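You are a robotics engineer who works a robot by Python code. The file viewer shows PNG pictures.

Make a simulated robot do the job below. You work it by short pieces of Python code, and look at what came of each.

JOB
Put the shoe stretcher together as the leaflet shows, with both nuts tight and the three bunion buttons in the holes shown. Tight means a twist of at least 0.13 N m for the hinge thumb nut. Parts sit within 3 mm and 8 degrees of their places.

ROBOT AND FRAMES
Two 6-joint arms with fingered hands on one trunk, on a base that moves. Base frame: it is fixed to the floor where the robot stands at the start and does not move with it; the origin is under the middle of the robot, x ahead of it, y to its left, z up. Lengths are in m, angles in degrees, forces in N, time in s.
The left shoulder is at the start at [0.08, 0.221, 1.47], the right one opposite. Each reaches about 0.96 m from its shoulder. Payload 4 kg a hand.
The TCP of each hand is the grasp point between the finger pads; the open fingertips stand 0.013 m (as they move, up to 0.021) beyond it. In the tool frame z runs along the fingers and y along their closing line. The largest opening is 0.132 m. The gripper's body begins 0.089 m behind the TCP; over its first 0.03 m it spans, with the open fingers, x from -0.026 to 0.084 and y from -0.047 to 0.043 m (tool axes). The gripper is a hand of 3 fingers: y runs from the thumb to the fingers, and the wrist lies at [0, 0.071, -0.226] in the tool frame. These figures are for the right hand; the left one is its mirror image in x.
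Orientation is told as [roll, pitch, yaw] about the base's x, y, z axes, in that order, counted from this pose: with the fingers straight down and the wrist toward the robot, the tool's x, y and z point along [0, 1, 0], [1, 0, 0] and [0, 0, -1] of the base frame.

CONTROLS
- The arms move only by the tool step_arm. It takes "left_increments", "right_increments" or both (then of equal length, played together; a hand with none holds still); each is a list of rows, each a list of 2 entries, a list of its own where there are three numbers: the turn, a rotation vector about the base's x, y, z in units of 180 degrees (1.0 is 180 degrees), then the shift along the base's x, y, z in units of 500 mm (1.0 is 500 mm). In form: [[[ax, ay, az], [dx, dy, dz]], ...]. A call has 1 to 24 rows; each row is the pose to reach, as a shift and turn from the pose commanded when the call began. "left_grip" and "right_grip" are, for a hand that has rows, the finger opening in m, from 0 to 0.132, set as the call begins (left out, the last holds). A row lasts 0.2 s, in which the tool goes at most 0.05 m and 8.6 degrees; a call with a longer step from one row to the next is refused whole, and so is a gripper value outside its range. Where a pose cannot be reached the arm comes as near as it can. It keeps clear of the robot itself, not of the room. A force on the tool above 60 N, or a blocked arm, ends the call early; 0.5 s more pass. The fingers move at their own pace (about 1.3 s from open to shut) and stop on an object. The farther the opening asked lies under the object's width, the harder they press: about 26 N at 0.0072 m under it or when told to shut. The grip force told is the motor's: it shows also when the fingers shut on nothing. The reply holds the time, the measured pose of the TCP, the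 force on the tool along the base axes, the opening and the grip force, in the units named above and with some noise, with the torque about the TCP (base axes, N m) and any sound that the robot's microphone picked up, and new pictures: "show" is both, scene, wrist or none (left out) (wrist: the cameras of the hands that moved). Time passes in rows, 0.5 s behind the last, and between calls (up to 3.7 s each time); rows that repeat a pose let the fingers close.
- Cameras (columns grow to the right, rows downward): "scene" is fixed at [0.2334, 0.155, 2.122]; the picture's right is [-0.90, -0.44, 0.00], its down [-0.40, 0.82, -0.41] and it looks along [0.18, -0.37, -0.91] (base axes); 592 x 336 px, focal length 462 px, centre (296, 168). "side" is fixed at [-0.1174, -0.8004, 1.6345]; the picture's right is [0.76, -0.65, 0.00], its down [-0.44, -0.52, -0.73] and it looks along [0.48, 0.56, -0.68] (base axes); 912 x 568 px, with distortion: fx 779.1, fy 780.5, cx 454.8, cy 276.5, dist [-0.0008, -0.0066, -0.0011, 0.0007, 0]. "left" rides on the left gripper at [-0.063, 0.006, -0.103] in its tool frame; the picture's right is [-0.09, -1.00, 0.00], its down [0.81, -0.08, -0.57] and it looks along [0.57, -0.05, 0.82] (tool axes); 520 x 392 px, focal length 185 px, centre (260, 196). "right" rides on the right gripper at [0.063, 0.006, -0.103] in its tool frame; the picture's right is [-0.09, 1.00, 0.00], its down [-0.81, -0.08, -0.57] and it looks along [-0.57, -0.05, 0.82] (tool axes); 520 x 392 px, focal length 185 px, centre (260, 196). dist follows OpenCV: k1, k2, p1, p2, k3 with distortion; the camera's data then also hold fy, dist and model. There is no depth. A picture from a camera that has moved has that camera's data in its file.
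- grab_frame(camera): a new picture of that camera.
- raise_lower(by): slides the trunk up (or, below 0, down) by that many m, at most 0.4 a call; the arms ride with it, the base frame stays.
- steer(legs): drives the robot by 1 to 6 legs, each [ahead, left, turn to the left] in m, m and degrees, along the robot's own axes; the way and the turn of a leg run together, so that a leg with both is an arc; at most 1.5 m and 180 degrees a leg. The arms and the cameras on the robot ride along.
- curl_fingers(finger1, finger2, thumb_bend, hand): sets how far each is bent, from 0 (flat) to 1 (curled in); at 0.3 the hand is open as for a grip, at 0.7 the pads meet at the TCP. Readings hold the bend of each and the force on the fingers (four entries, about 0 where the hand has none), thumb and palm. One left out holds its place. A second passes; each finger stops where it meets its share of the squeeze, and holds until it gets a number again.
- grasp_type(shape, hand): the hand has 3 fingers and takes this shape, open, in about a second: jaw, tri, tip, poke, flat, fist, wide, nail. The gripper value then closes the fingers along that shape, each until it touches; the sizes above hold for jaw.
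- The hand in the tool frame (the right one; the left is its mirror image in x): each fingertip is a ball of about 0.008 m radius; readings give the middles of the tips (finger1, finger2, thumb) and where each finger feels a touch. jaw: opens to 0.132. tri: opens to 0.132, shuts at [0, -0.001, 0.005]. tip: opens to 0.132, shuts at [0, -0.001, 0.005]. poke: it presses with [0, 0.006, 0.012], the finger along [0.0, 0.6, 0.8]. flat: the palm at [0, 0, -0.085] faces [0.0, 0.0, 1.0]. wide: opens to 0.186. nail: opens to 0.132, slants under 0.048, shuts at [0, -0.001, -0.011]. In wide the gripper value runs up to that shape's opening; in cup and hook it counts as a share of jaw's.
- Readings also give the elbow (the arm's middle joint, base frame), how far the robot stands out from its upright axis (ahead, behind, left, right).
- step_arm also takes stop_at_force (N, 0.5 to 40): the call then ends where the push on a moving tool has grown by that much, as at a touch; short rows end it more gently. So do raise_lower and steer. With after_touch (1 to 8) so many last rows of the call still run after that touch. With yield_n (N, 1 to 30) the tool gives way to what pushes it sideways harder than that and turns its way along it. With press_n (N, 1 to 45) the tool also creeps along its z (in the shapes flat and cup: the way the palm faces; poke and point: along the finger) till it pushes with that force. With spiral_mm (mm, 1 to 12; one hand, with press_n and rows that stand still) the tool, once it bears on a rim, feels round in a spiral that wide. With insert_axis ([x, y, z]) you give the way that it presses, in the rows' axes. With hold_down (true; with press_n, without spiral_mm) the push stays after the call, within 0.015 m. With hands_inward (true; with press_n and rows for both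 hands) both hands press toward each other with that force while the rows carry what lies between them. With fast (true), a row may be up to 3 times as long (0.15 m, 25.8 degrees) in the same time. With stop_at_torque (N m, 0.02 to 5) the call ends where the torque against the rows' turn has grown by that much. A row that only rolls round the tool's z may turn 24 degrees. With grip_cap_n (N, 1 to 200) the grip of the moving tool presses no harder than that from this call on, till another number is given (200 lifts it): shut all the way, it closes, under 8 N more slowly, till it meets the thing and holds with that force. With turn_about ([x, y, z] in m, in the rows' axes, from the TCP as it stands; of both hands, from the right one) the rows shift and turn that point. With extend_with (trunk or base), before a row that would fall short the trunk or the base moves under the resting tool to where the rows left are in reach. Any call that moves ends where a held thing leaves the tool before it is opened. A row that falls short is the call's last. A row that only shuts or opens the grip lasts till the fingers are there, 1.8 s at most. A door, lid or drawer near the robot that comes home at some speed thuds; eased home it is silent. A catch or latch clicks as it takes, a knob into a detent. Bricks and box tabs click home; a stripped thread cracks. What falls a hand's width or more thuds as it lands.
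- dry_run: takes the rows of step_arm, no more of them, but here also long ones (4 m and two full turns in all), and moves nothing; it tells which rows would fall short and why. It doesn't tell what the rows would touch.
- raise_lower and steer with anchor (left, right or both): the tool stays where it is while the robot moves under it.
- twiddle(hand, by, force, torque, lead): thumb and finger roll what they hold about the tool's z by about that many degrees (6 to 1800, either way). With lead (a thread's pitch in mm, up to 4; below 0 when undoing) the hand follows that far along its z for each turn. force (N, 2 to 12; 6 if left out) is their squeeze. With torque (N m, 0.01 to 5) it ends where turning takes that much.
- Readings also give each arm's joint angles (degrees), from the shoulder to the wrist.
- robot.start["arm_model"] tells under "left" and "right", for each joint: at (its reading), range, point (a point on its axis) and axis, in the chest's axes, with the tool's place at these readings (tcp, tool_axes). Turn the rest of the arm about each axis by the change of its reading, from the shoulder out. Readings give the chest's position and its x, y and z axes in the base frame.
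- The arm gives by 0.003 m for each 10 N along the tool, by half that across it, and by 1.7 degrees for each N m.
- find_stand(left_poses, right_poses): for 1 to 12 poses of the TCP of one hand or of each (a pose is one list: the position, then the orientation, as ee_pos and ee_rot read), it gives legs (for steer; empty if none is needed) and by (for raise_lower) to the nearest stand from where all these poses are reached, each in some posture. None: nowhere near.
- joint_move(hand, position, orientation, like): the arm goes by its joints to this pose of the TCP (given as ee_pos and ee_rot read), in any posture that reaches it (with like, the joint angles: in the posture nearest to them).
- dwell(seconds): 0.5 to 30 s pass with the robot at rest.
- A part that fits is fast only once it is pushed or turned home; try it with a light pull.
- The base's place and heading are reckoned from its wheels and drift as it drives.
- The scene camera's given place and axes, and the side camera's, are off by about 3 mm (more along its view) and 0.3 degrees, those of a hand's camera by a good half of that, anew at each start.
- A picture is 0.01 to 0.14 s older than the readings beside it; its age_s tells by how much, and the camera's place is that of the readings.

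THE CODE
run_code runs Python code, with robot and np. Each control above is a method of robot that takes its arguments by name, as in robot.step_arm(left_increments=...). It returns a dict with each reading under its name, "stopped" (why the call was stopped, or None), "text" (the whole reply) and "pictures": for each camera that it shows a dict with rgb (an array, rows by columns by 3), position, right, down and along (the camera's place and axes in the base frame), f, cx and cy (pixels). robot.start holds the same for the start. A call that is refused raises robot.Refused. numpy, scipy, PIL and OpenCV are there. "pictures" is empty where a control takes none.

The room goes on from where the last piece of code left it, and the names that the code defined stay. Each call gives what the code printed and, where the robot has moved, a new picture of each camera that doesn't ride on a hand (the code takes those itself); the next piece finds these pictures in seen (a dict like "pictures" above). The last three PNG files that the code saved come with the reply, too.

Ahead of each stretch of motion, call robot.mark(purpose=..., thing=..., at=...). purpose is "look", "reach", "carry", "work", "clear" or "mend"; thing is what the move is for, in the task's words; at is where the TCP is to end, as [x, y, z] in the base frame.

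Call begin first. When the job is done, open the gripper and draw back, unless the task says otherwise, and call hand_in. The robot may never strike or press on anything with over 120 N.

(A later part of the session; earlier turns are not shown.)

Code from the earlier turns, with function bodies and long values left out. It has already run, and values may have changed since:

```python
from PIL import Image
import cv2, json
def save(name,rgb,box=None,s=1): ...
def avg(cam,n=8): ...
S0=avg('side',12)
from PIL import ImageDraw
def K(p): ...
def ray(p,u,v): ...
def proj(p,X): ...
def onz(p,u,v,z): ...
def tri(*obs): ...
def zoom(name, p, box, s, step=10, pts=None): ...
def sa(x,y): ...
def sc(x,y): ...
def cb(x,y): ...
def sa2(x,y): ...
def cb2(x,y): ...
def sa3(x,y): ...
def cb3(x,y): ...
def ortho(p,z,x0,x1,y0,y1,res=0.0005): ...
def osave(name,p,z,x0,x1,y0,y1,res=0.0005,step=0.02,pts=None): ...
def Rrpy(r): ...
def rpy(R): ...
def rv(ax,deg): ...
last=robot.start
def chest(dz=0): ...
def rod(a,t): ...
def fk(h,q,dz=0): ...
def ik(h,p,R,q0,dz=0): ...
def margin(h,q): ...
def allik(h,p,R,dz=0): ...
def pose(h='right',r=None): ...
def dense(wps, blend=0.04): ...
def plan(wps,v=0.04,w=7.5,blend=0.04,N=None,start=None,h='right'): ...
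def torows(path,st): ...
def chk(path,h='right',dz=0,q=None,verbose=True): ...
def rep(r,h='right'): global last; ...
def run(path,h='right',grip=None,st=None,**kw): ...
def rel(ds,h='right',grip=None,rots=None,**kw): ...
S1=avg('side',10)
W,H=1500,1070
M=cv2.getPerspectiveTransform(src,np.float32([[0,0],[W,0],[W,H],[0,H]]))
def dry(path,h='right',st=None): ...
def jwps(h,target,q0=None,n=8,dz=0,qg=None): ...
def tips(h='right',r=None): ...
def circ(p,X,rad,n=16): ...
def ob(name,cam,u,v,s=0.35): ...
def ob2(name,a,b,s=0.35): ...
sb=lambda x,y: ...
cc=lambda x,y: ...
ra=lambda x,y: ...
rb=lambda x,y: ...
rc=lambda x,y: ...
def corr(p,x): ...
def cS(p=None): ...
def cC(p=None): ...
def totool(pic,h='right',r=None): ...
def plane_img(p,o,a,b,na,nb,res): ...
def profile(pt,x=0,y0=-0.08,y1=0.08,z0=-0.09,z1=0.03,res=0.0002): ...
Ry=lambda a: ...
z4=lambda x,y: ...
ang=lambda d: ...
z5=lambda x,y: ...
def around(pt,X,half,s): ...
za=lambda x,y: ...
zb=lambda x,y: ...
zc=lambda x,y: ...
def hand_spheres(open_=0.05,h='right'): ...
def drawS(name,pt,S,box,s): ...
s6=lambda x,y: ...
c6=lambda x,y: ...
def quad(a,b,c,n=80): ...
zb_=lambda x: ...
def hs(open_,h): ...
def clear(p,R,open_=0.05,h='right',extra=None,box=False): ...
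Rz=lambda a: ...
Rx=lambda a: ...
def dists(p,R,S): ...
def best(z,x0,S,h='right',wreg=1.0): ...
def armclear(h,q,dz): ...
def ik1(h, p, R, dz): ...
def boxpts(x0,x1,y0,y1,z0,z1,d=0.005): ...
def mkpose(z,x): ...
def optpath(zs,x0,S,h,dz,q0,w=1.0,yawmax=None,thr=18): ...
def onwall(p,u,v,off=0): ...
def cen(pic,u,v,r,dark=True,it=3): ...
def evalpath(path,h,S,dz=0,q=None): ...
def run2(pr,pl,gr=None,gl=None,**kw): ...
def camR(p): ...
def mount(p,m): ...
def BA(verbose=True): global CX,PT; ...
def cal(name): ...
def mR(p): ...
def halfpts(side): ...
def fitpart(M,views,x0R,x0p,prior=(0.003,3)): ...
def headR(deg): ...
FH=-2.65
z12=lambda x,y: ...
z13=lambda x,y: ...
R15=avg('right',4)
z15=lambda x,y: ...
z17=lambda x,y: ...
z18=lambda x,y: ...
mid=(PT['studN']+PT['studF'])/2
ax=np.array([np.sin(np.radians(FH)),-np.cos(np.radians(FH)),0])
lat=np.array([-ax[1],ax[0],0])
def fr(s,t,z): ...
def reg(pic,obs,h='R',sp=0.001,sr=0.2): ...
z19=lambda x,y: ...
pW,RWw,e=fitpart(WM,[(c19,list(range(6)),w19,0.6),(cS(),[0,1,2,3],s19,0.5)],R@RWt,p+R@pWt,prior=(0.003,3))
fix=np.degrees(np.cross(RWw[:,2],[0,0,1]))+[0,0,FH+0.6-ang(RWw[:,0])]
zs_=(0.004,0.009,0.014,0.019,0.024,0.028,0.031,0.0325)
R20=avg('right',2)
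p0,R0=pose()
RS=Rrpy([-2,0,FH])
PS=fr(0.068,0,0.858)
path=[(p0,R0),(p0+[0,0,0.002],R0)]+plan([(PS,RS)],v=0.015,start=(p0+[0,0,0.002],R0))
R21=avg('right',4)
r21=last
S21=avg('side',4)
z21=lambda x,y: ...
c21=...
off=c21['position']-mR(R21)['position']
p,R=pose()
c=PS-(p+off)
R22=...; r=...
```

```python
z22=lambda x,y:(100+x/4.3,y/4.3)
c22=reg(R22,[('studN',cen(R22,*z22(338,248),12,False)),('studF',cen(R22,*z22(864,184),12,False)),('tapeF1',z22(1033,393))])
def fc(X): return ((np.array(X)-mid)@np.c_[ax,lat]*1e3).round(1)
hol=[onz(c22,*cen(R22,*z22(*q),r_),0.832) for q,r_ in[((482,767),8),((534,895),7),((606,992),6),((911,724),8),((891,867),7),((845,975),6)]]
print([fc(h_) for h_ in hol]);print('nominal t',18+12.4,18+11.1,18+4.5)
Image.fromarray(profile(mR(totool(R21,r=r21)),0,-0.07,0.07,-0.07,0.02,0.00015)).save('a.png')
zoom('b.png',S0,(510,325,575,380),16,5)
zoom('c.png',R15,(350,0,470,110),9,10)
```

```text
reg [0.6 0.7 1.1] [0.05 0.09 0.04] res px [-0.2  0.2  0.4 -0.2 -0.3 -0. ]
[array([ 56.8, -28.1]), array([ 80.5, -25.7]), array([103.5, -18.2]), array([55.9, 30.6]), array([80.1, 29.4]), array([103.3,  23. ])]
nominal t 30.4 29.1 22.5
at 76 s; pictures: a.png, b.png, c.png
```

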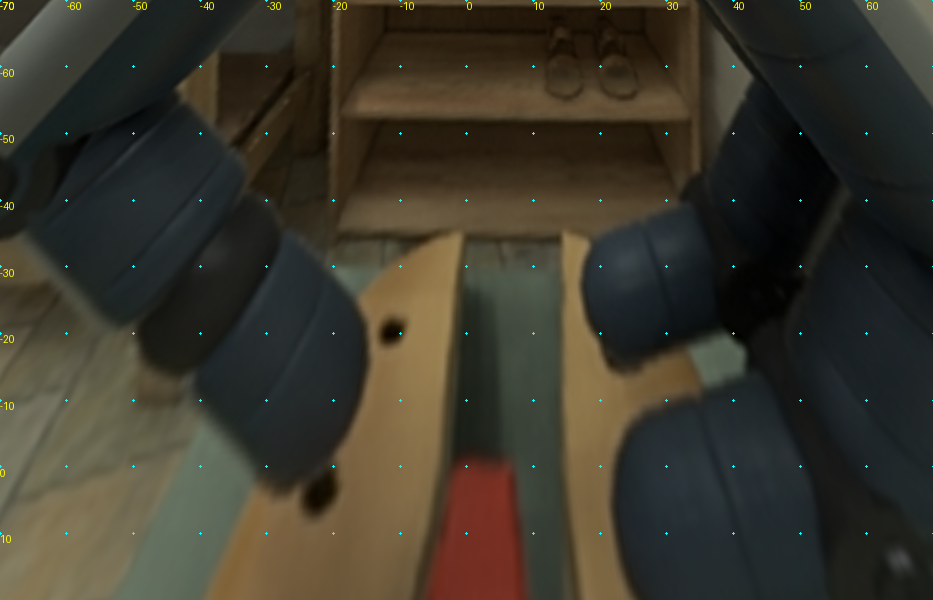

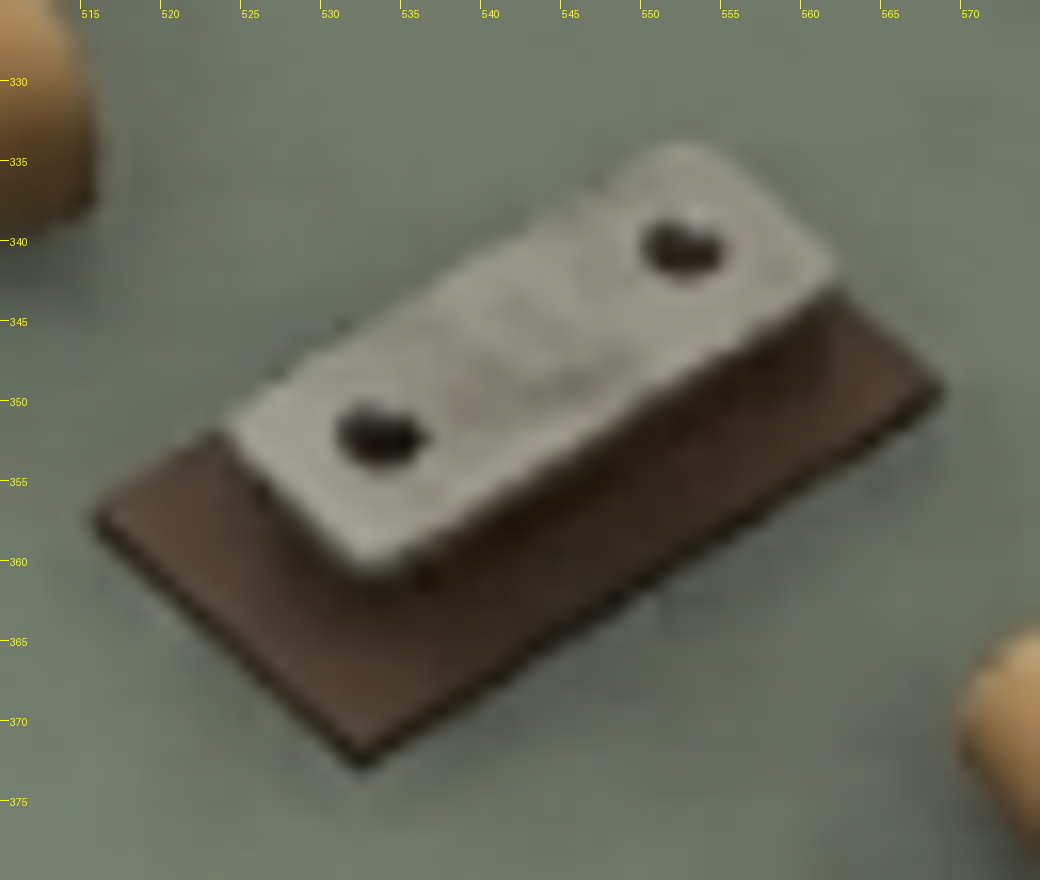

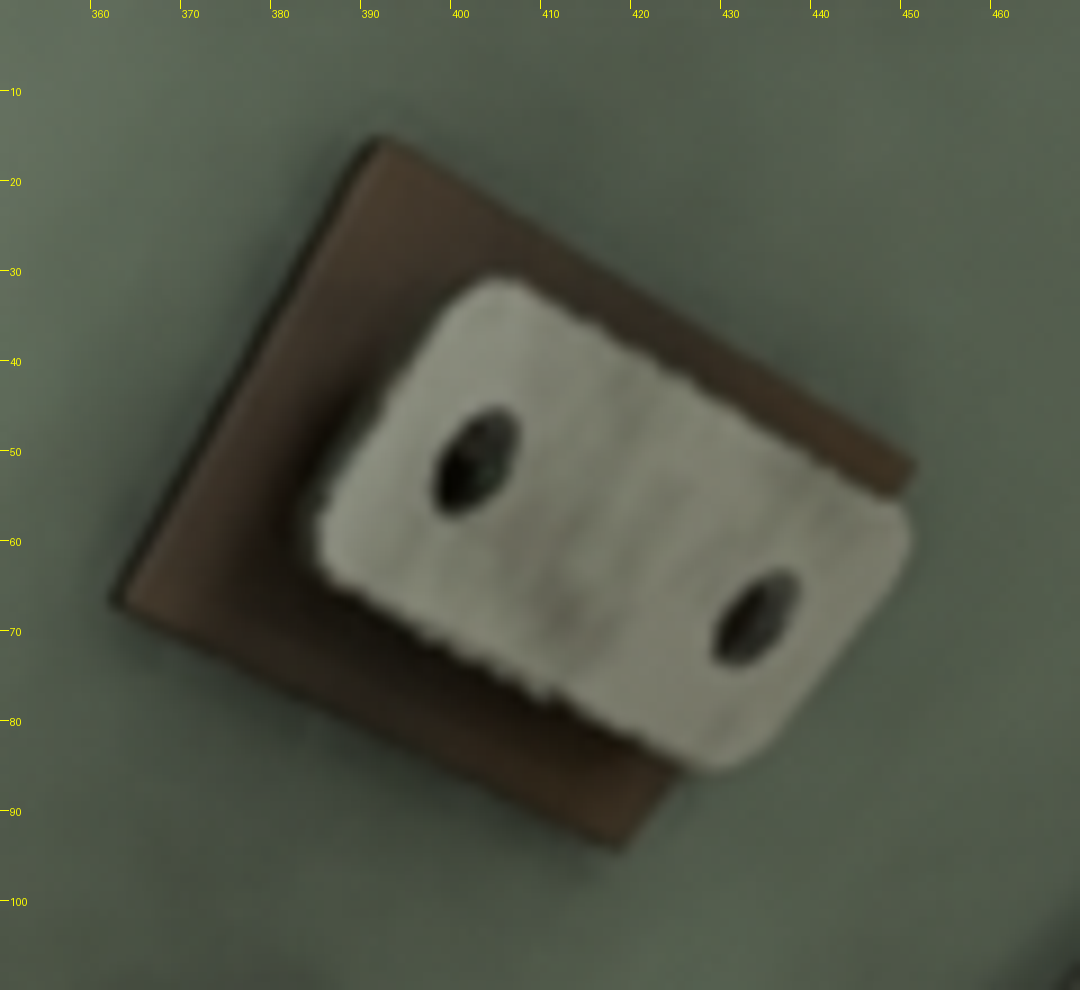

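```python
def frame_img(cam,z,s0=-0.03,s1=0.14,t=0.055,res=0.00012):
    im=Image.fromarray(plane_img(cam,fr(s0,t,z),ax,-lat,int((s1-s0)/res),int(2*t/res),res));d=ImageDraw.Draw(im)
    for s_ in np.arange(np.ceil(s0*100)/100,s1,0.01):
        d.text(((s_-s0)/res,0),'%.0f'%(s_*1e3),fill=(255,255,0))
        for t_ in np.arange(-0.05,0.051,0.005):
            u,v=(s_-s0)/res,(t-t_)/res;d.ellipse([u-1,v-1,u+1,v+1],fill=(0,255,255) if abs(t_)>1e-6 else (255,0,255))
    return im
frame_img(c22,0.832).save('a.png')
Lf=cv2.warpPerspective(S1['rgb'],np.diag([4,4,1.])@M,(W*4,H*4),flags=cv2.INTER_CUBIC)[830*4:1000*4,1180*4:1470*4]
Image.fromarray(Lf).save('b.png')
```

```text
at 76 s; pictures: a.png, b.png
```

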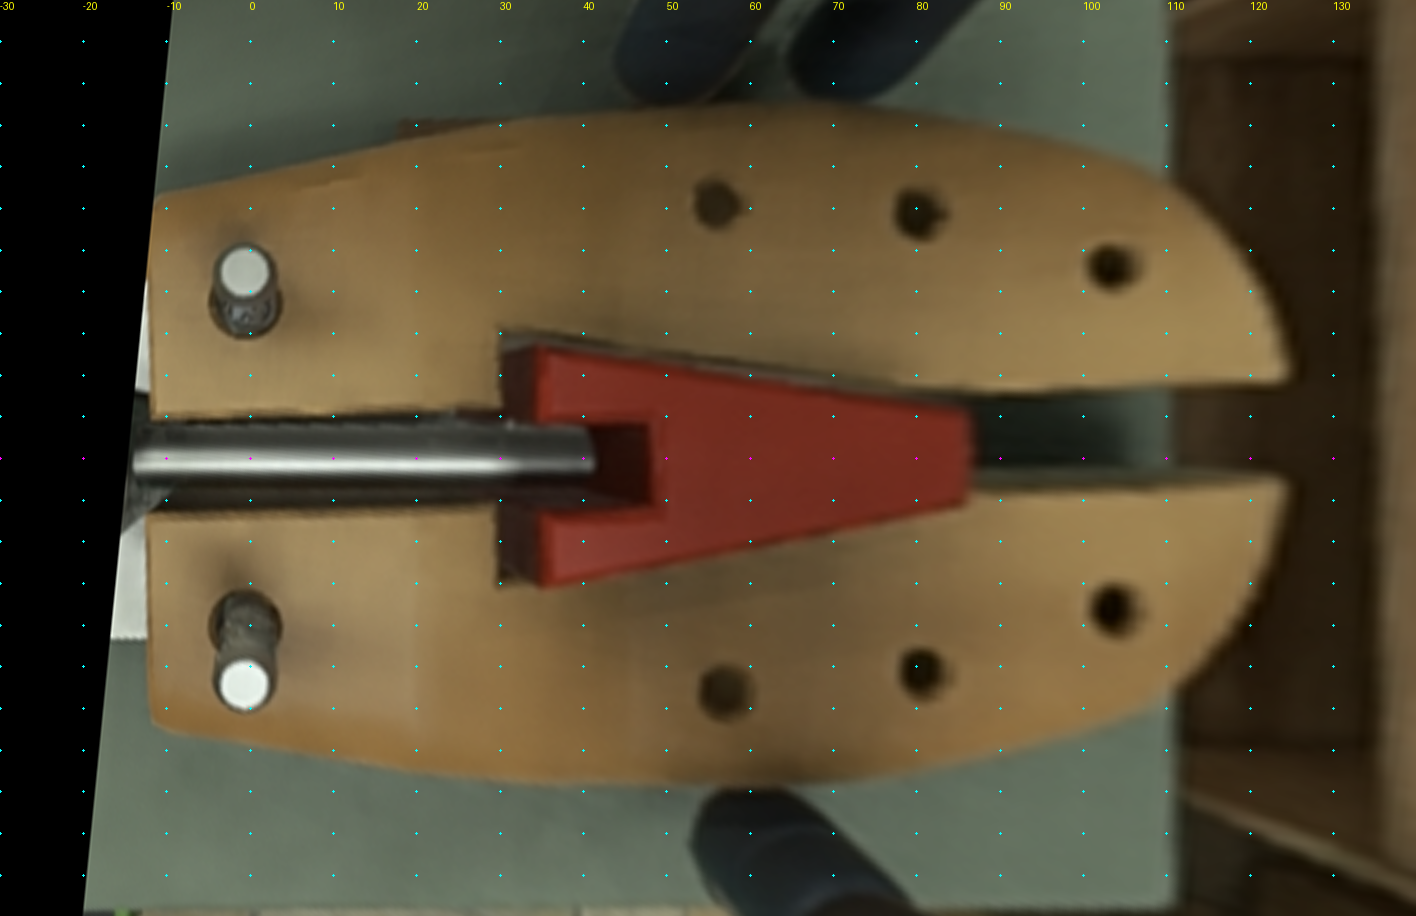

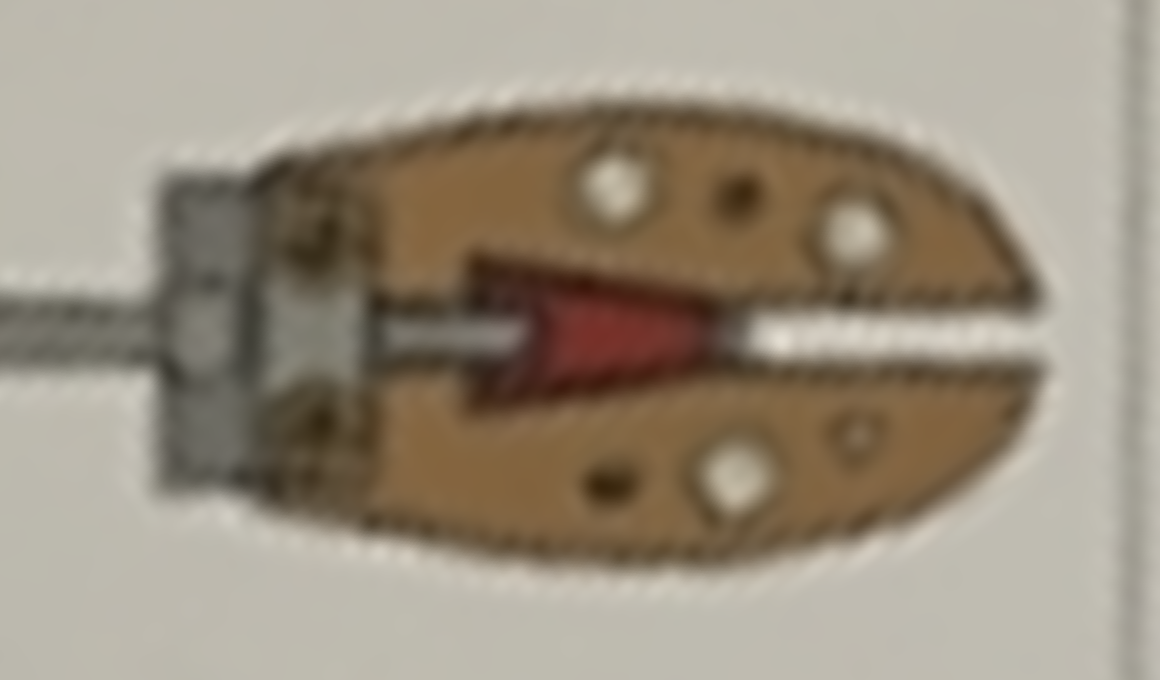

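```python
r=rel([-lat*0.0012,-lat*0.0024])
R23=avg('right',4)
c23=reg(R23,[('studN',cen(R23,184,57,12,False)),('studF',cen(R23,307,42,12,False))])
frame_img(c23,0.832).save('a.png')
```

```text
t 77.1 stopped None
  ee_pos [0.297, -0.4384, 0.8253];  ee_rot [-1.9, 0.0, -2.9];  force [0.4, -0.2, 0.4];  moment [0.02, -0.02, 0.0];  gripper_width 0.0913;  grasp_force 0.1;  finger forces [0.2, 0.1, 0.0, 0.1, 0.1, 0.0];  fingertips [[0.0113, 0.053, 0.0049], [-0.0124, 0.0527, 0.0042], [0.0005, -0.0539, 0.0049]];  joint angles [36.6, 2.3, 0.0, 66.5, -22.6, -102.0, -31.0]; chest [0.0034, -0.0003, 1.5846]
  | right joints allow a turn about the tool's z of: [210.0, -130.0]
reg [-0.8  0.1  1.1] [0.01 0.05 0.05] res px [-0.2  0.2  0.1 -0.1]
at 77 s; pictures: scene, side, a.png
```

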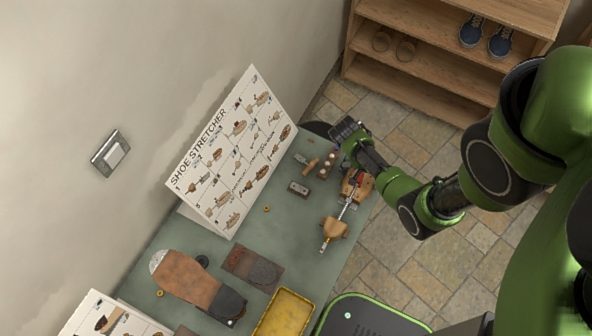

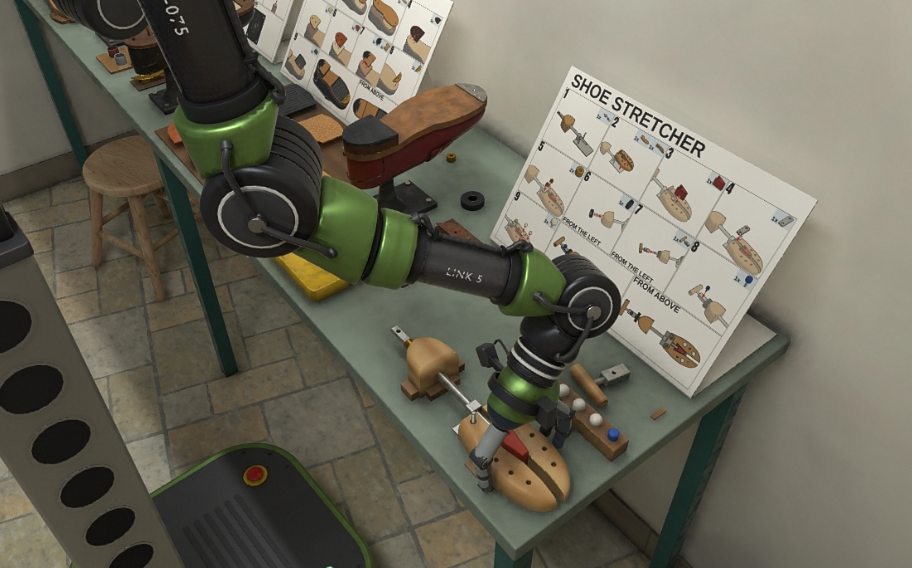

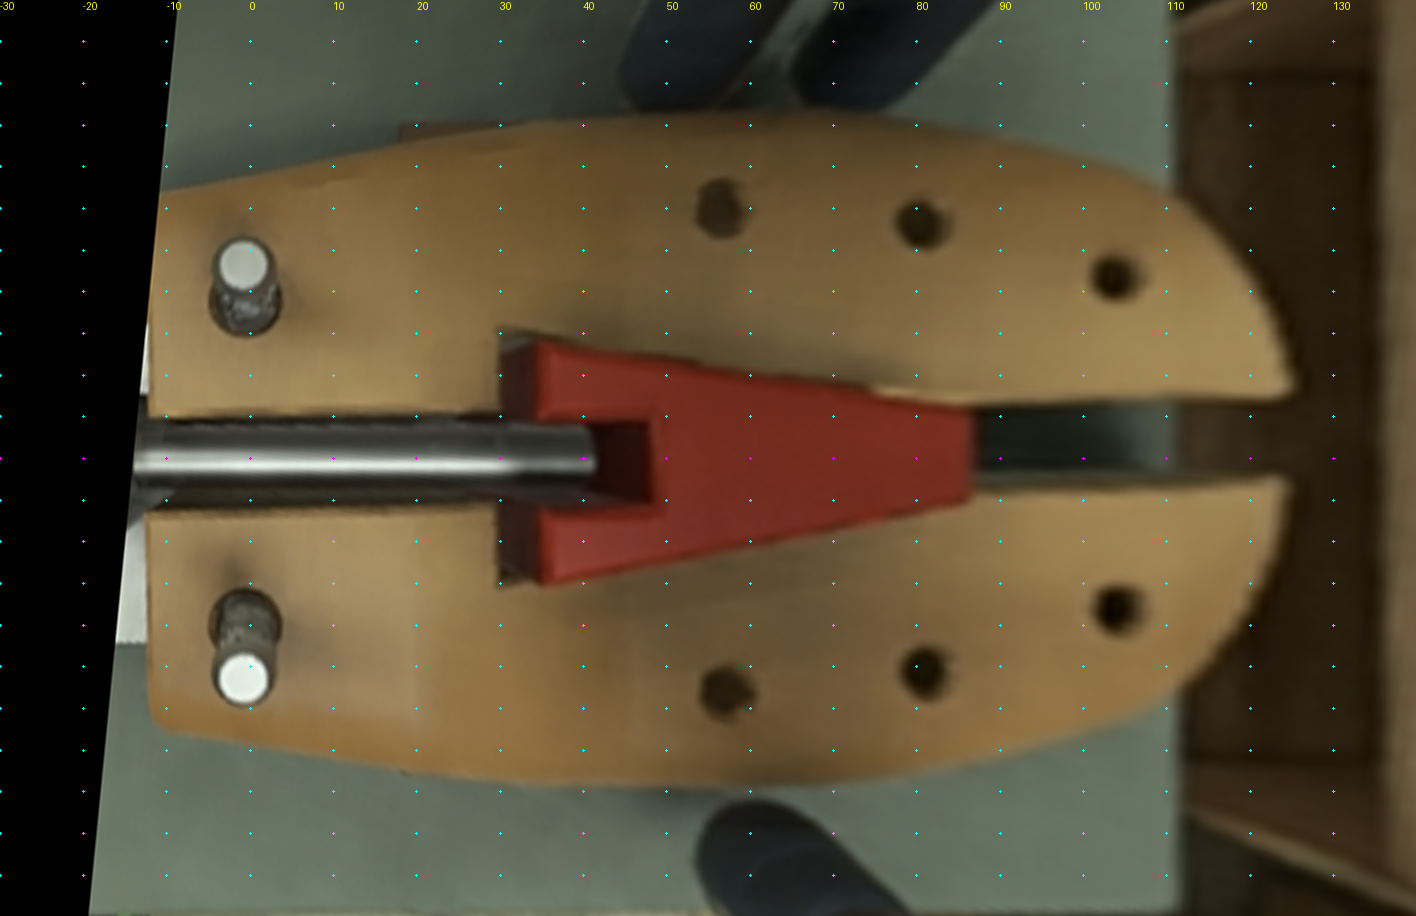

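```python
r=rel([-lat*0.001,-lat*0.002])
R24=avg('right',4)
c24=reg(R24,[('studN',cen(R24,190,56,12,False)),('studF',cen(R24,313,41,12,False))])
frame_img(c24,0.832).save('a.png')
```

```text
t 77.8 stopped None
  ee_pos [0.2972, -0.4385, 0.8262];  ee_rot [-1.9, 0.0, -2.9];  force [1.4, 0.7, 0.2];  moment [0.0, -0.01, 0.0];  gripper_width 0.0913;  grasp_force 0.0;  finger forces [0.4, 0.2, 0.0, 0.0, 0.0, 0.0];  fingertips [[0.0113, 0.053, 0.0049], [-0.0124, 0.0527, 0.0042], [0.0005, -0.0539, 0.0049]];  joint angles [36.8, 2.2, 0.0, 66.6, -22.7, -101.9, -31.1]; chest [0.0034, -0.0003, 1.5846]
  | right_touch: [[0.0109, 0.0464, 0.0062], -, -]
  | right joints allow a turn about the tool's z of: [210.0, -130.0]
reg [0.3 0.2 1.1] [ 0.01 -0.01  0.04] res px [-0.1  0.1  0.1 -0.1]
at 78 s; pictures: scene, side, a.png
```

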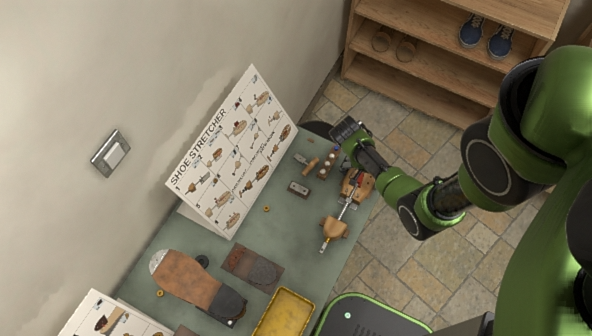

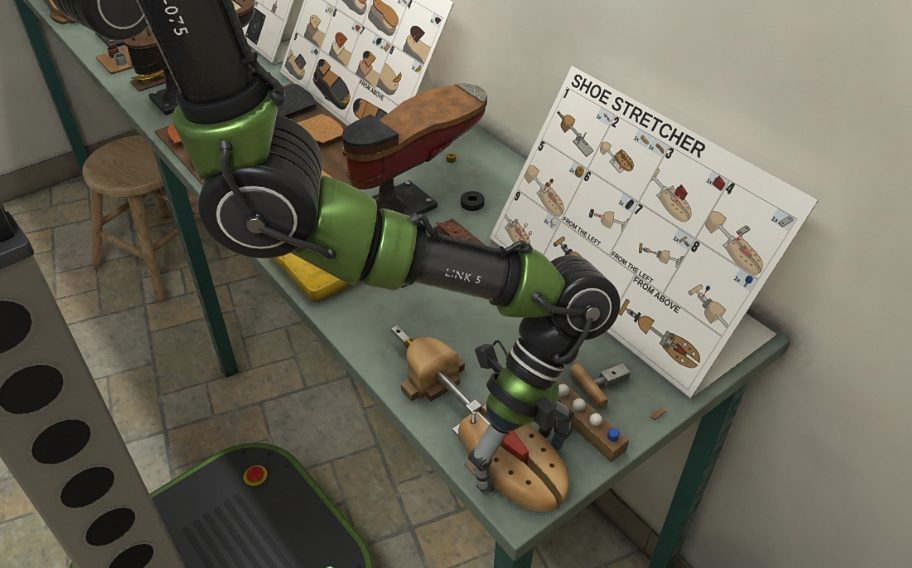

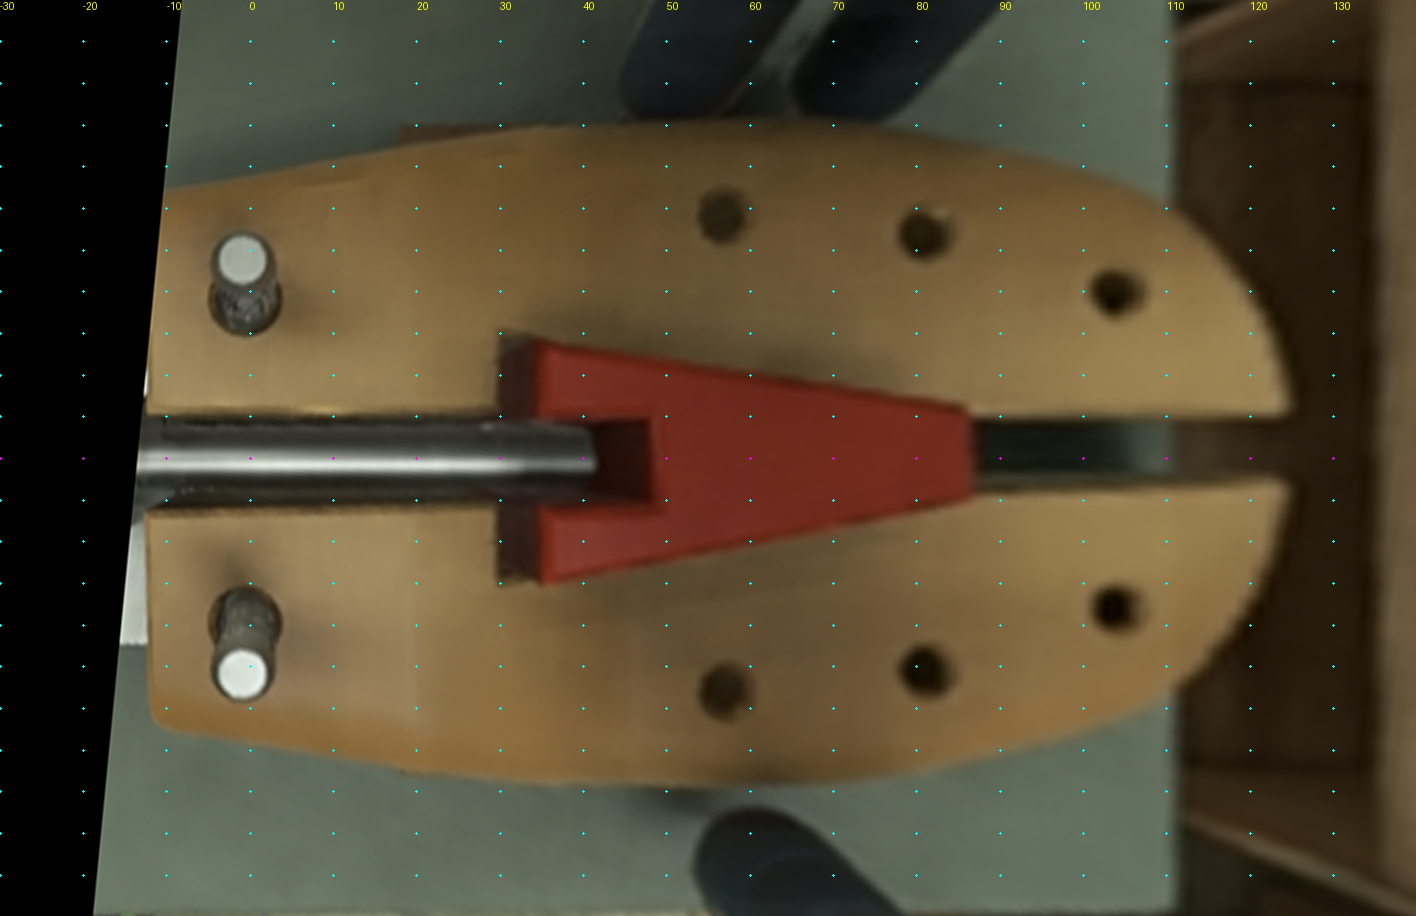

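```python
robot.mark(purpose='clear',thing='toe halves',at=fr(0.068,0.002,0.86).tolist())
r=rel([lat*0.001+[0,0,0.003],lat*0.002+[0,0,0.016],lat*0.003+[0,0,0.034]])
stc=(PT['st_n']+PT['st_f'])/2;d=PT['st_f']-PT['st_n'];sy=np.degrees(np.arctan2(d[1],d[0]));print(stc,sy)
RSt=Rrpy([0,0,90+sy])
path=plan([([0.35,-0.41,0.885],Rrpy([0,0,25])),([0.445,-0.335,0.875],Rrpy([0,0,78])),(np.r_[stc[:2],0.832],RSt)],blend=0.04)
qs=evalpath(path,'right',hs(0.06,'right'));t=dry(path);print(t)
if t.startswith('every'):
    robot.mark(purpose='reach',thing='hinge strap',at=[stc[0],stc[1],0.8065])
    r=run(path,grip=0.036)
    R25=avg('right',4);r25=last;zoom('a.png',R25,(150,60,370,270),6,10,pts=proj(mR(R25),[PT['st_n'],PT['st_f']]))
```

```text
t 78.8 stopped None
  ee_pos [0.2989, -0.4379, 0.8596];  ee_rot [-1.9, 0.0, -2.9];  force [-0.4, -0.2, -0.4];  moment [-0.02, -0.04, 0.0];  gripper_width 0.0912;  grasp_force 0.1;  finger forces [0.0, 0.1, 0.0, 0.0, 0.0, 0.1];  fingertips [[0.0113, 0.053, 0.0049], [-0.0124, 0.0527, 0.0042], [0.0005, -0.0539, 0.0049]];  joint angles [36.5, -0.1, 0.0, 75.3, -23.3, -108.0, -33.5]; chest [0.0031, -0.0, 1.5846]
  | right joints allow a turn about the tool's z of: [210.0, -130.0]
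[ 0.4552 -0.3251  0.8184] -2.612121226085451
n 14 margin [7, 8, 8, 10, 12, 14, 16, 19, 22, 25, 29, 34, 40, 42]
 clear [199, 188, 179, 170, 162, 153, 143, 134, 125, 117, 108, 97, 87, 83] arm 161
every row is in reach
t 82.1 stopped None
  ee_pos [0.4558, -0.3246, 0.8328];  ee_rot [0.1, 0.0, 87.6];  force [-0.5, -0.1, 0.7];  moment [0.01, 0.01, -0.01];  gripper_width 0.0364;  grasp_force 0.1;  finger forces [0.0, 0.0, 0.0, 0.0, 0.0, 0.1];  fingertips [[0.0122, 0.026, -0.011], [-0.0117, 0.0262, -0.0099], [-0.0001, -0.0272, -0.0115]];  joint angles [5.0, 5.0, 0.0, 64.4, -42.2, -72.8, -78.2]; chest [0.0037, 0.0002, 1.5846]
  | right joints allow a turn about the tool's z of: [280.0, -70.0]
at 82 s; pictures: scene, side, a.png
```

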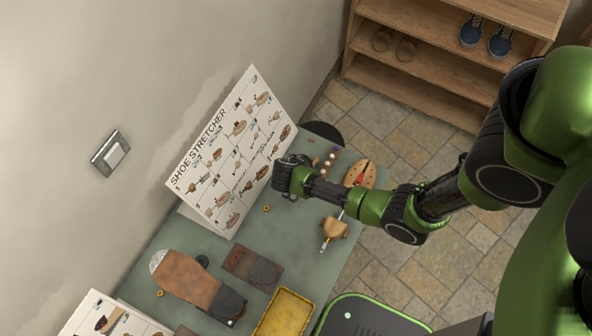

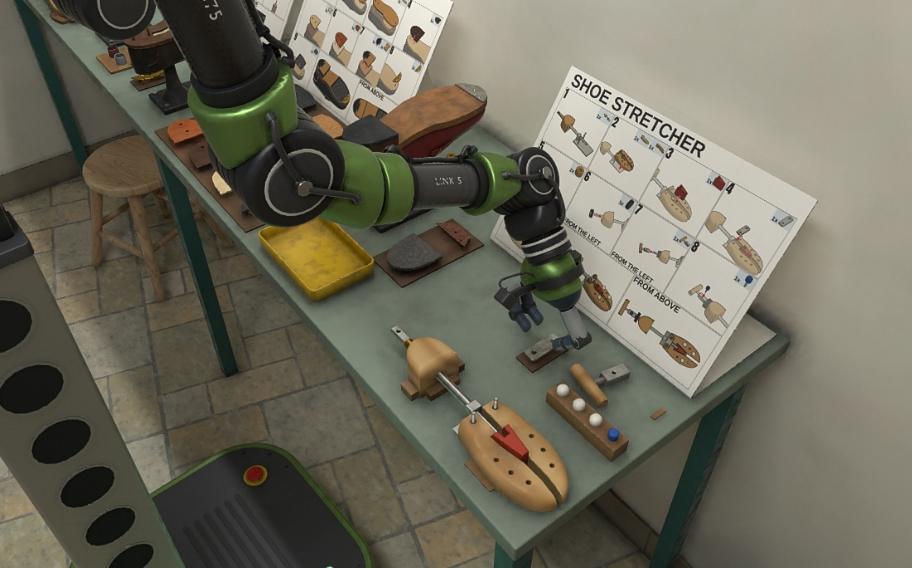

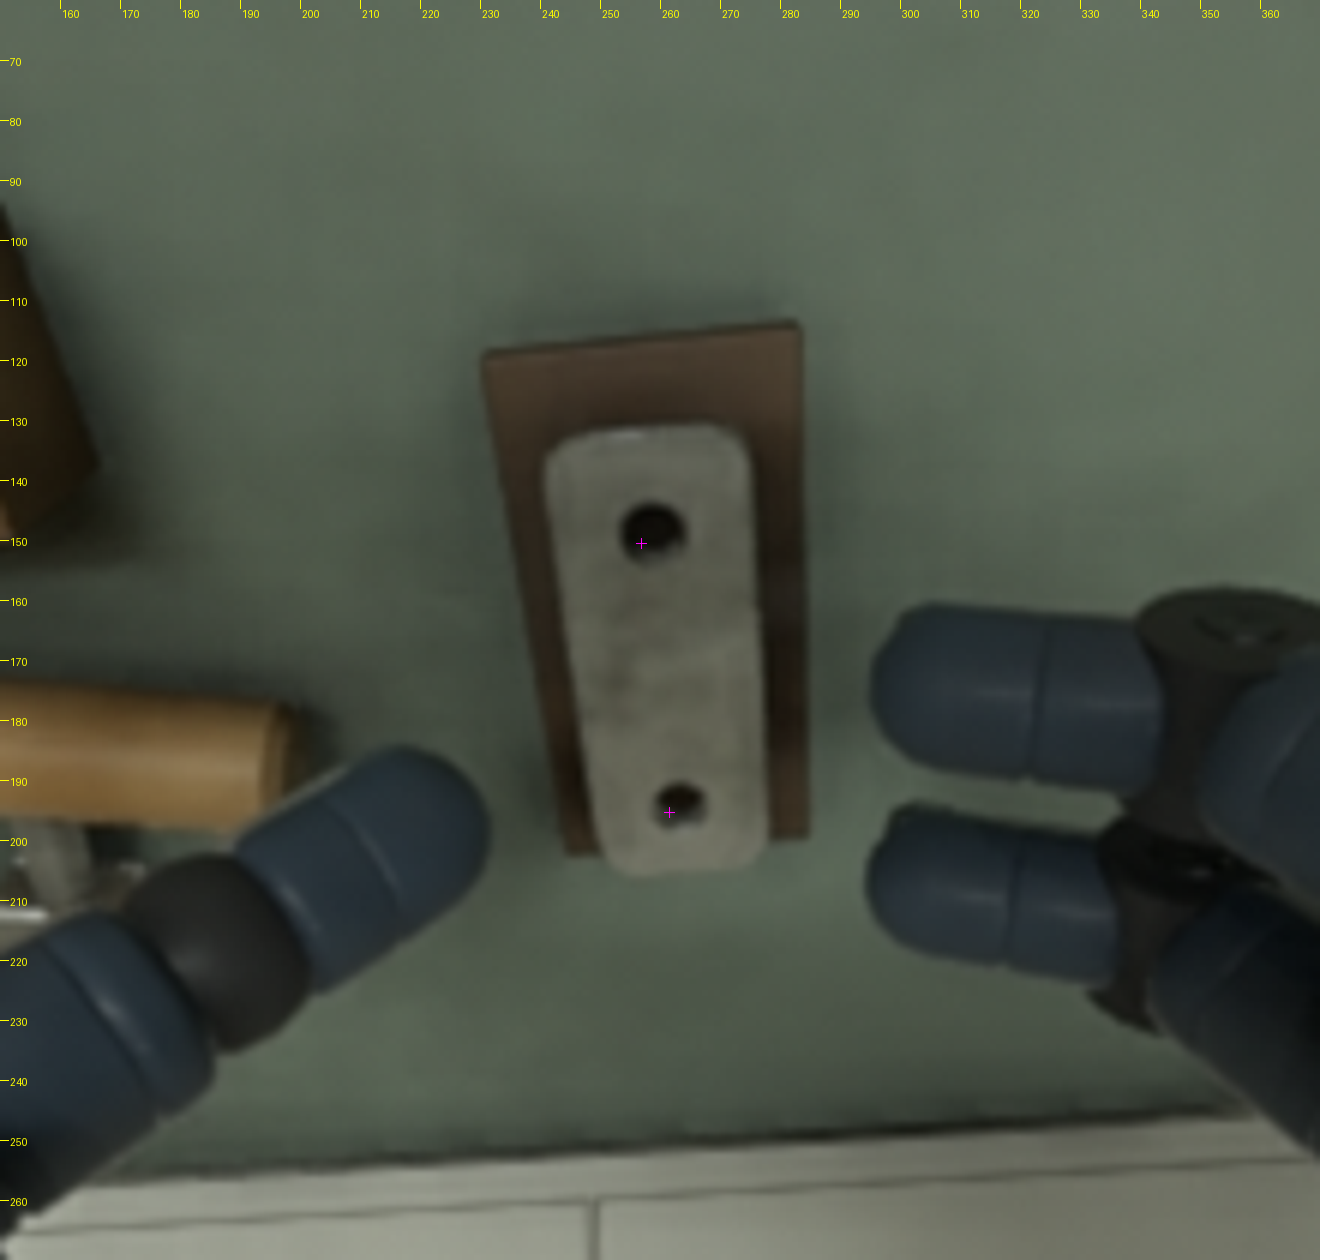

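```python
def true_pose(cam,pic):
    # tool pose implied by a registered hand picture
    p,R=pose();m=mR(pic);Rd=camR(cam)@camR(m).T;return cam['position']+Rd@(p-m['position']),Rd@R
z25=lambda x,y:(150+x/6,60+y/6)
c25=reg(R25,[('st_n',z25(653,534)),('st_f',z25(681,808))]);pt,Rt=true_pose(c25,R25);print(pt)
GS=np.r_[stc[:2],0.8065]+Rt@[0,0.0003,0];d=GS-pt;print(d)
r=rel([d*[0.6,0.6,0.3],d*[1,1,0.65],d*[1,1,0.9],d])
if not r['stopped']:
    r=rel([[0,0,0]],grip=0.0,grip_cap_n=12)
    R26=avg('right',4);r26=last;zoom('a.png',R26,(170,100,350,270),7,10)
```

```text
reg [ 0.7 -1.1 -0.1] [-0.09 -0.03 -0.06] res px [ 0.   0.3 -0.2 -0.3]
[ 0.4565 -0.326   0.8328]
[-0.0013  0.0011 -0.0263]
t 83.4 stopped None
  ee_pos [0.4537, -0.3244, 0.8066];  ee_rot [0.1, -0.1, 87.5];  force [0.4, -0.4, -0.1];  moment [0.0, 0.02, 0.01];  gripper_width 0.0364;  grasp_force 0.1;  finger forces [0.0, 0.0, 0.1, 0.0, 0.0, 0.0];  fingertips [[0.0122, 0.026, -0.011], [-0.0117, 0.0262, -0.0099], [-0.0001, -0.0272, -0.0115]];  joint angles [5.0, 7.4, 0.0, 56.3, -43.5, -68.7, -74.1]; chest [0.0037, 0.0002, 1.5846]
  | right joints allow a turn about the tool's z of: [270.0, -70.0]
t 84.8 stopped None
  ee_pos [0.4535, -0.3241, 0.8067];  ee_rot [0.1, 0.0, 87.5];  force [-0.6, 0.4, 0.5];  moment [-0.02, 0.01, -0.01];  gripper_width 0.0194;  grasp_force 12.4;  finger forces [3.4, 4.8, 0.1, 0.0, 7.8, 0.0];  fingertips [[0.0124, 0.017, -0.0117], [-0.012, 0.0163, -0.0108], [-0.0002, -0.0168, -0.0132]];  joint angles [5.0, 7.4, 0.0, 56.5, -43.5, -68.7, -74.1]; chest [0.0038, 0.0001, 1.5846]
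  | left_mean force: [0.2, -0.05, 0.06]
  | right_mean force: [-0.07, -0.02, 0.14]
  | right_touch: [[0.0122, 0.0113, -0.0106], [-0.0111, 0.0107, -0.0103], [-0.0003, -0.0113, -0.0104]]
  | right joints allow a turn about the tool's z of: [270.0, -70.0]
at 85 s; pictures: scene, side, a.png
```

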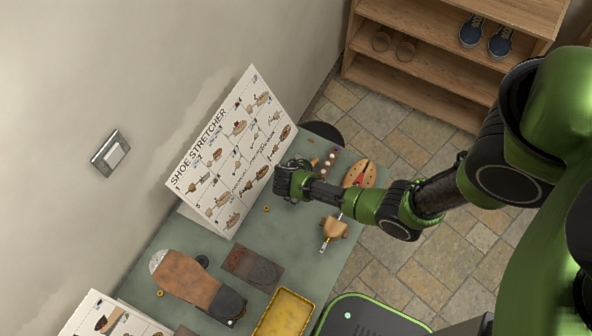

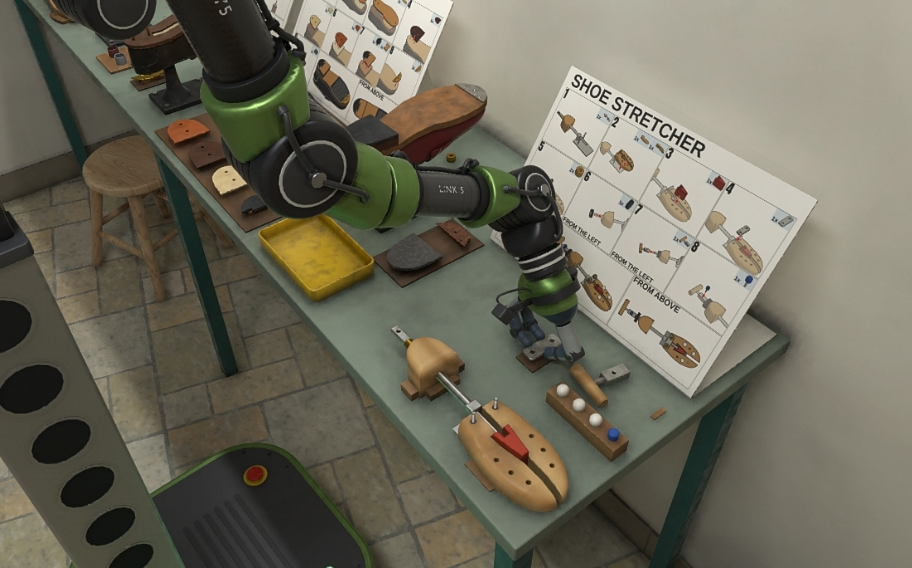

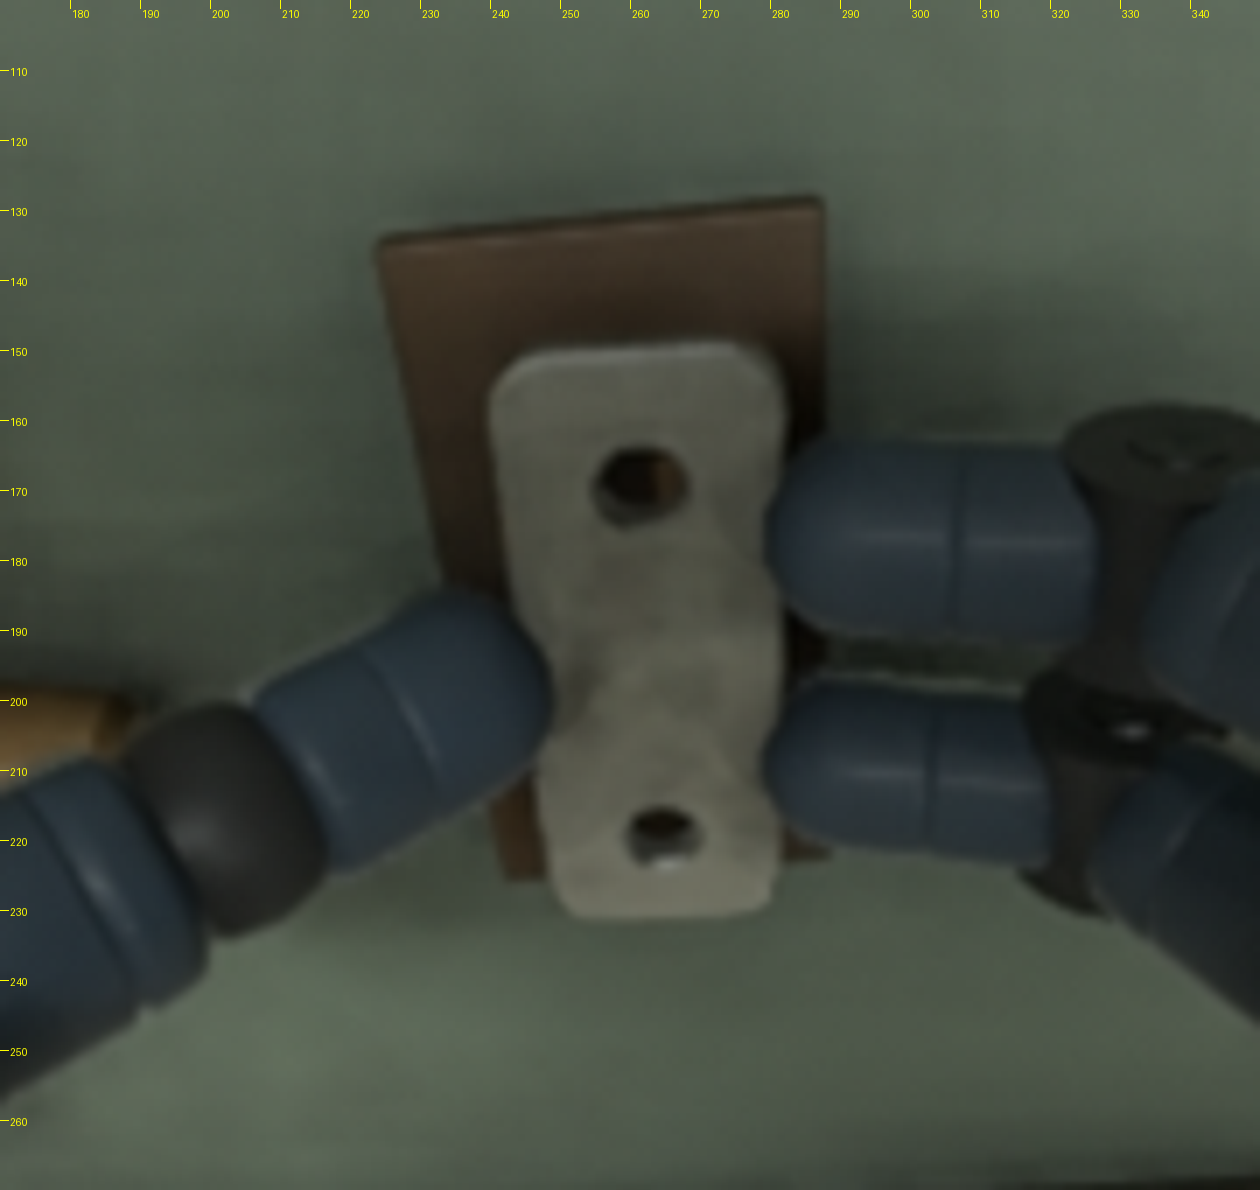

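```python
for n,q,r_ in[('An1',(219.5,176.5),8),('An2',(229.5,207),7),('An3',(244,230),6)]: pass
def holes_from(cam,pic,sts,z=0.832,r_=7):
    out=[]
    for s_,t_ in sts:
        u,v=proj(cam,fr(s_,t_,z));out.append(onz(cam,*cen(pic,u,v,r_),z))
    return out
HH=holes_from(c24,R24,[(0.0568,-0.028),(0.081,-0.0255),(0.104,-0.018),(0.0568,0.029),(0.081,0.027),(0.104,0.02)]);print([fc(h_) for h_ in HH])
for n,X in zip(['hA1','hA2','hA3','hB1','hB2','hB3'],HH): PT[n]=X
R26t=mR(totool(R26));z26=lambda x,y:(170+x/7,100+y/7)
for z in(-0.0105,-0.0115,-0.0125):
    a=onz(R26t,*z26(641,486),z);b=onz(R26t,*z26(664,837),z);print(z,a,b,np.linalg.norm(a-b))
hn=onz(R26t,*z26(641,486),-0.0118);hf=onz(R26t,*z26(664,837),-0.0118);p,R=pose();d=R@(hf-hn)
Rp=Rz(FH+0.1-np.degrees(np.arctan2(d[1],d[0])))@R;Hp=np.r_[mid[:2],0.8685]-Rp@((hn+hf)/2);print(Hp,rpy(Rp))
path=plan([(p+[0,0,0.035],R),(Hp+[0.07,0.02,0.022],Rp),(Hp+[0.008,0.002,0.012],Rp),(Hp,Rp)],v=0.03,blend=0.025);t=dry(path);print(len(path),t)
robot.mark(purpose='carry',thing='hinge strap',at=(Hp-[0,0,0.024]).tolist())
r=run(path)
R27=avg('right',5);r27=last;S27=avg('side',5);p,R=pose()
zoom('a.png',R27,(90,60,430,280),4.3,10,pts=proj(mR(R27),[p+R@hn,p+R@hf,PT['studN'],PT['studF'],PT['post']]+HH))
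zoom('b.png',S27,(440,360,560,460),11,10,pts=proj(cS(),[p+R@hn,p+R@hf,PT['studN'],PT['studF']]))
```

```text
[array([ 56.8, -28. ]), array([ 80.9, -25.5]), array([103.8, -18.1]), array([56.5, 29.1]), array([80.7, 26.8]), array([103.8,  19.9])]
-0.0105 [ 0.0166  0.0035 -0.0105] [-0.02    0.0024 -0.0105] 0.036624639951030706
-0.0115 [ 0.0171  0.0035 -0.0115] [-0.0191  0.0024 -0.0115] 0.036219086037892985
-0.0125 [ 0.0176  0.0035 -0.0125] [-0.0182  0.0025 -0.0125] 0.03581353212475528
[ 0.3024 -0.3734  0.8567] [ 0.1     0.     89.1485]
9 every row is in reach
t 87.2 stopped None
  ee_pos [0.3028, -0.373, 0.8563];  ee_rot [0.0, 0.0, 88.9];  force [0.7, 0.1, -0.1];  moment [0.0, 0.0, 0.0];  gripper_width 0.0137;  grasp_force 11.7;  finger forces [3.1, 5.2, 0.0, 0.0, 9.0, 0.0];  fingertips [[0.0118, 0.0152, -0.011], [-0.0116, 0.0143, -0.0111], [-0.0005, -0.0154, -0.0123]];  joint angles [20.3, -18.0, 0.0, 91.5, -41.8, -65.0, -93.7]; chest [0.003, 0.0001, 1.5846]
  | right_touch: [[0.0124, 0.0093, -0.0095], [-0.0115, 0.0084, -0.0101], [-0.0051, -0.0118, -0.0029]]
  | right joints allow a turn about the tool's z of: [300.0, -50.0]
at 87 s; pictures: scene, side, a.png, b.png
```

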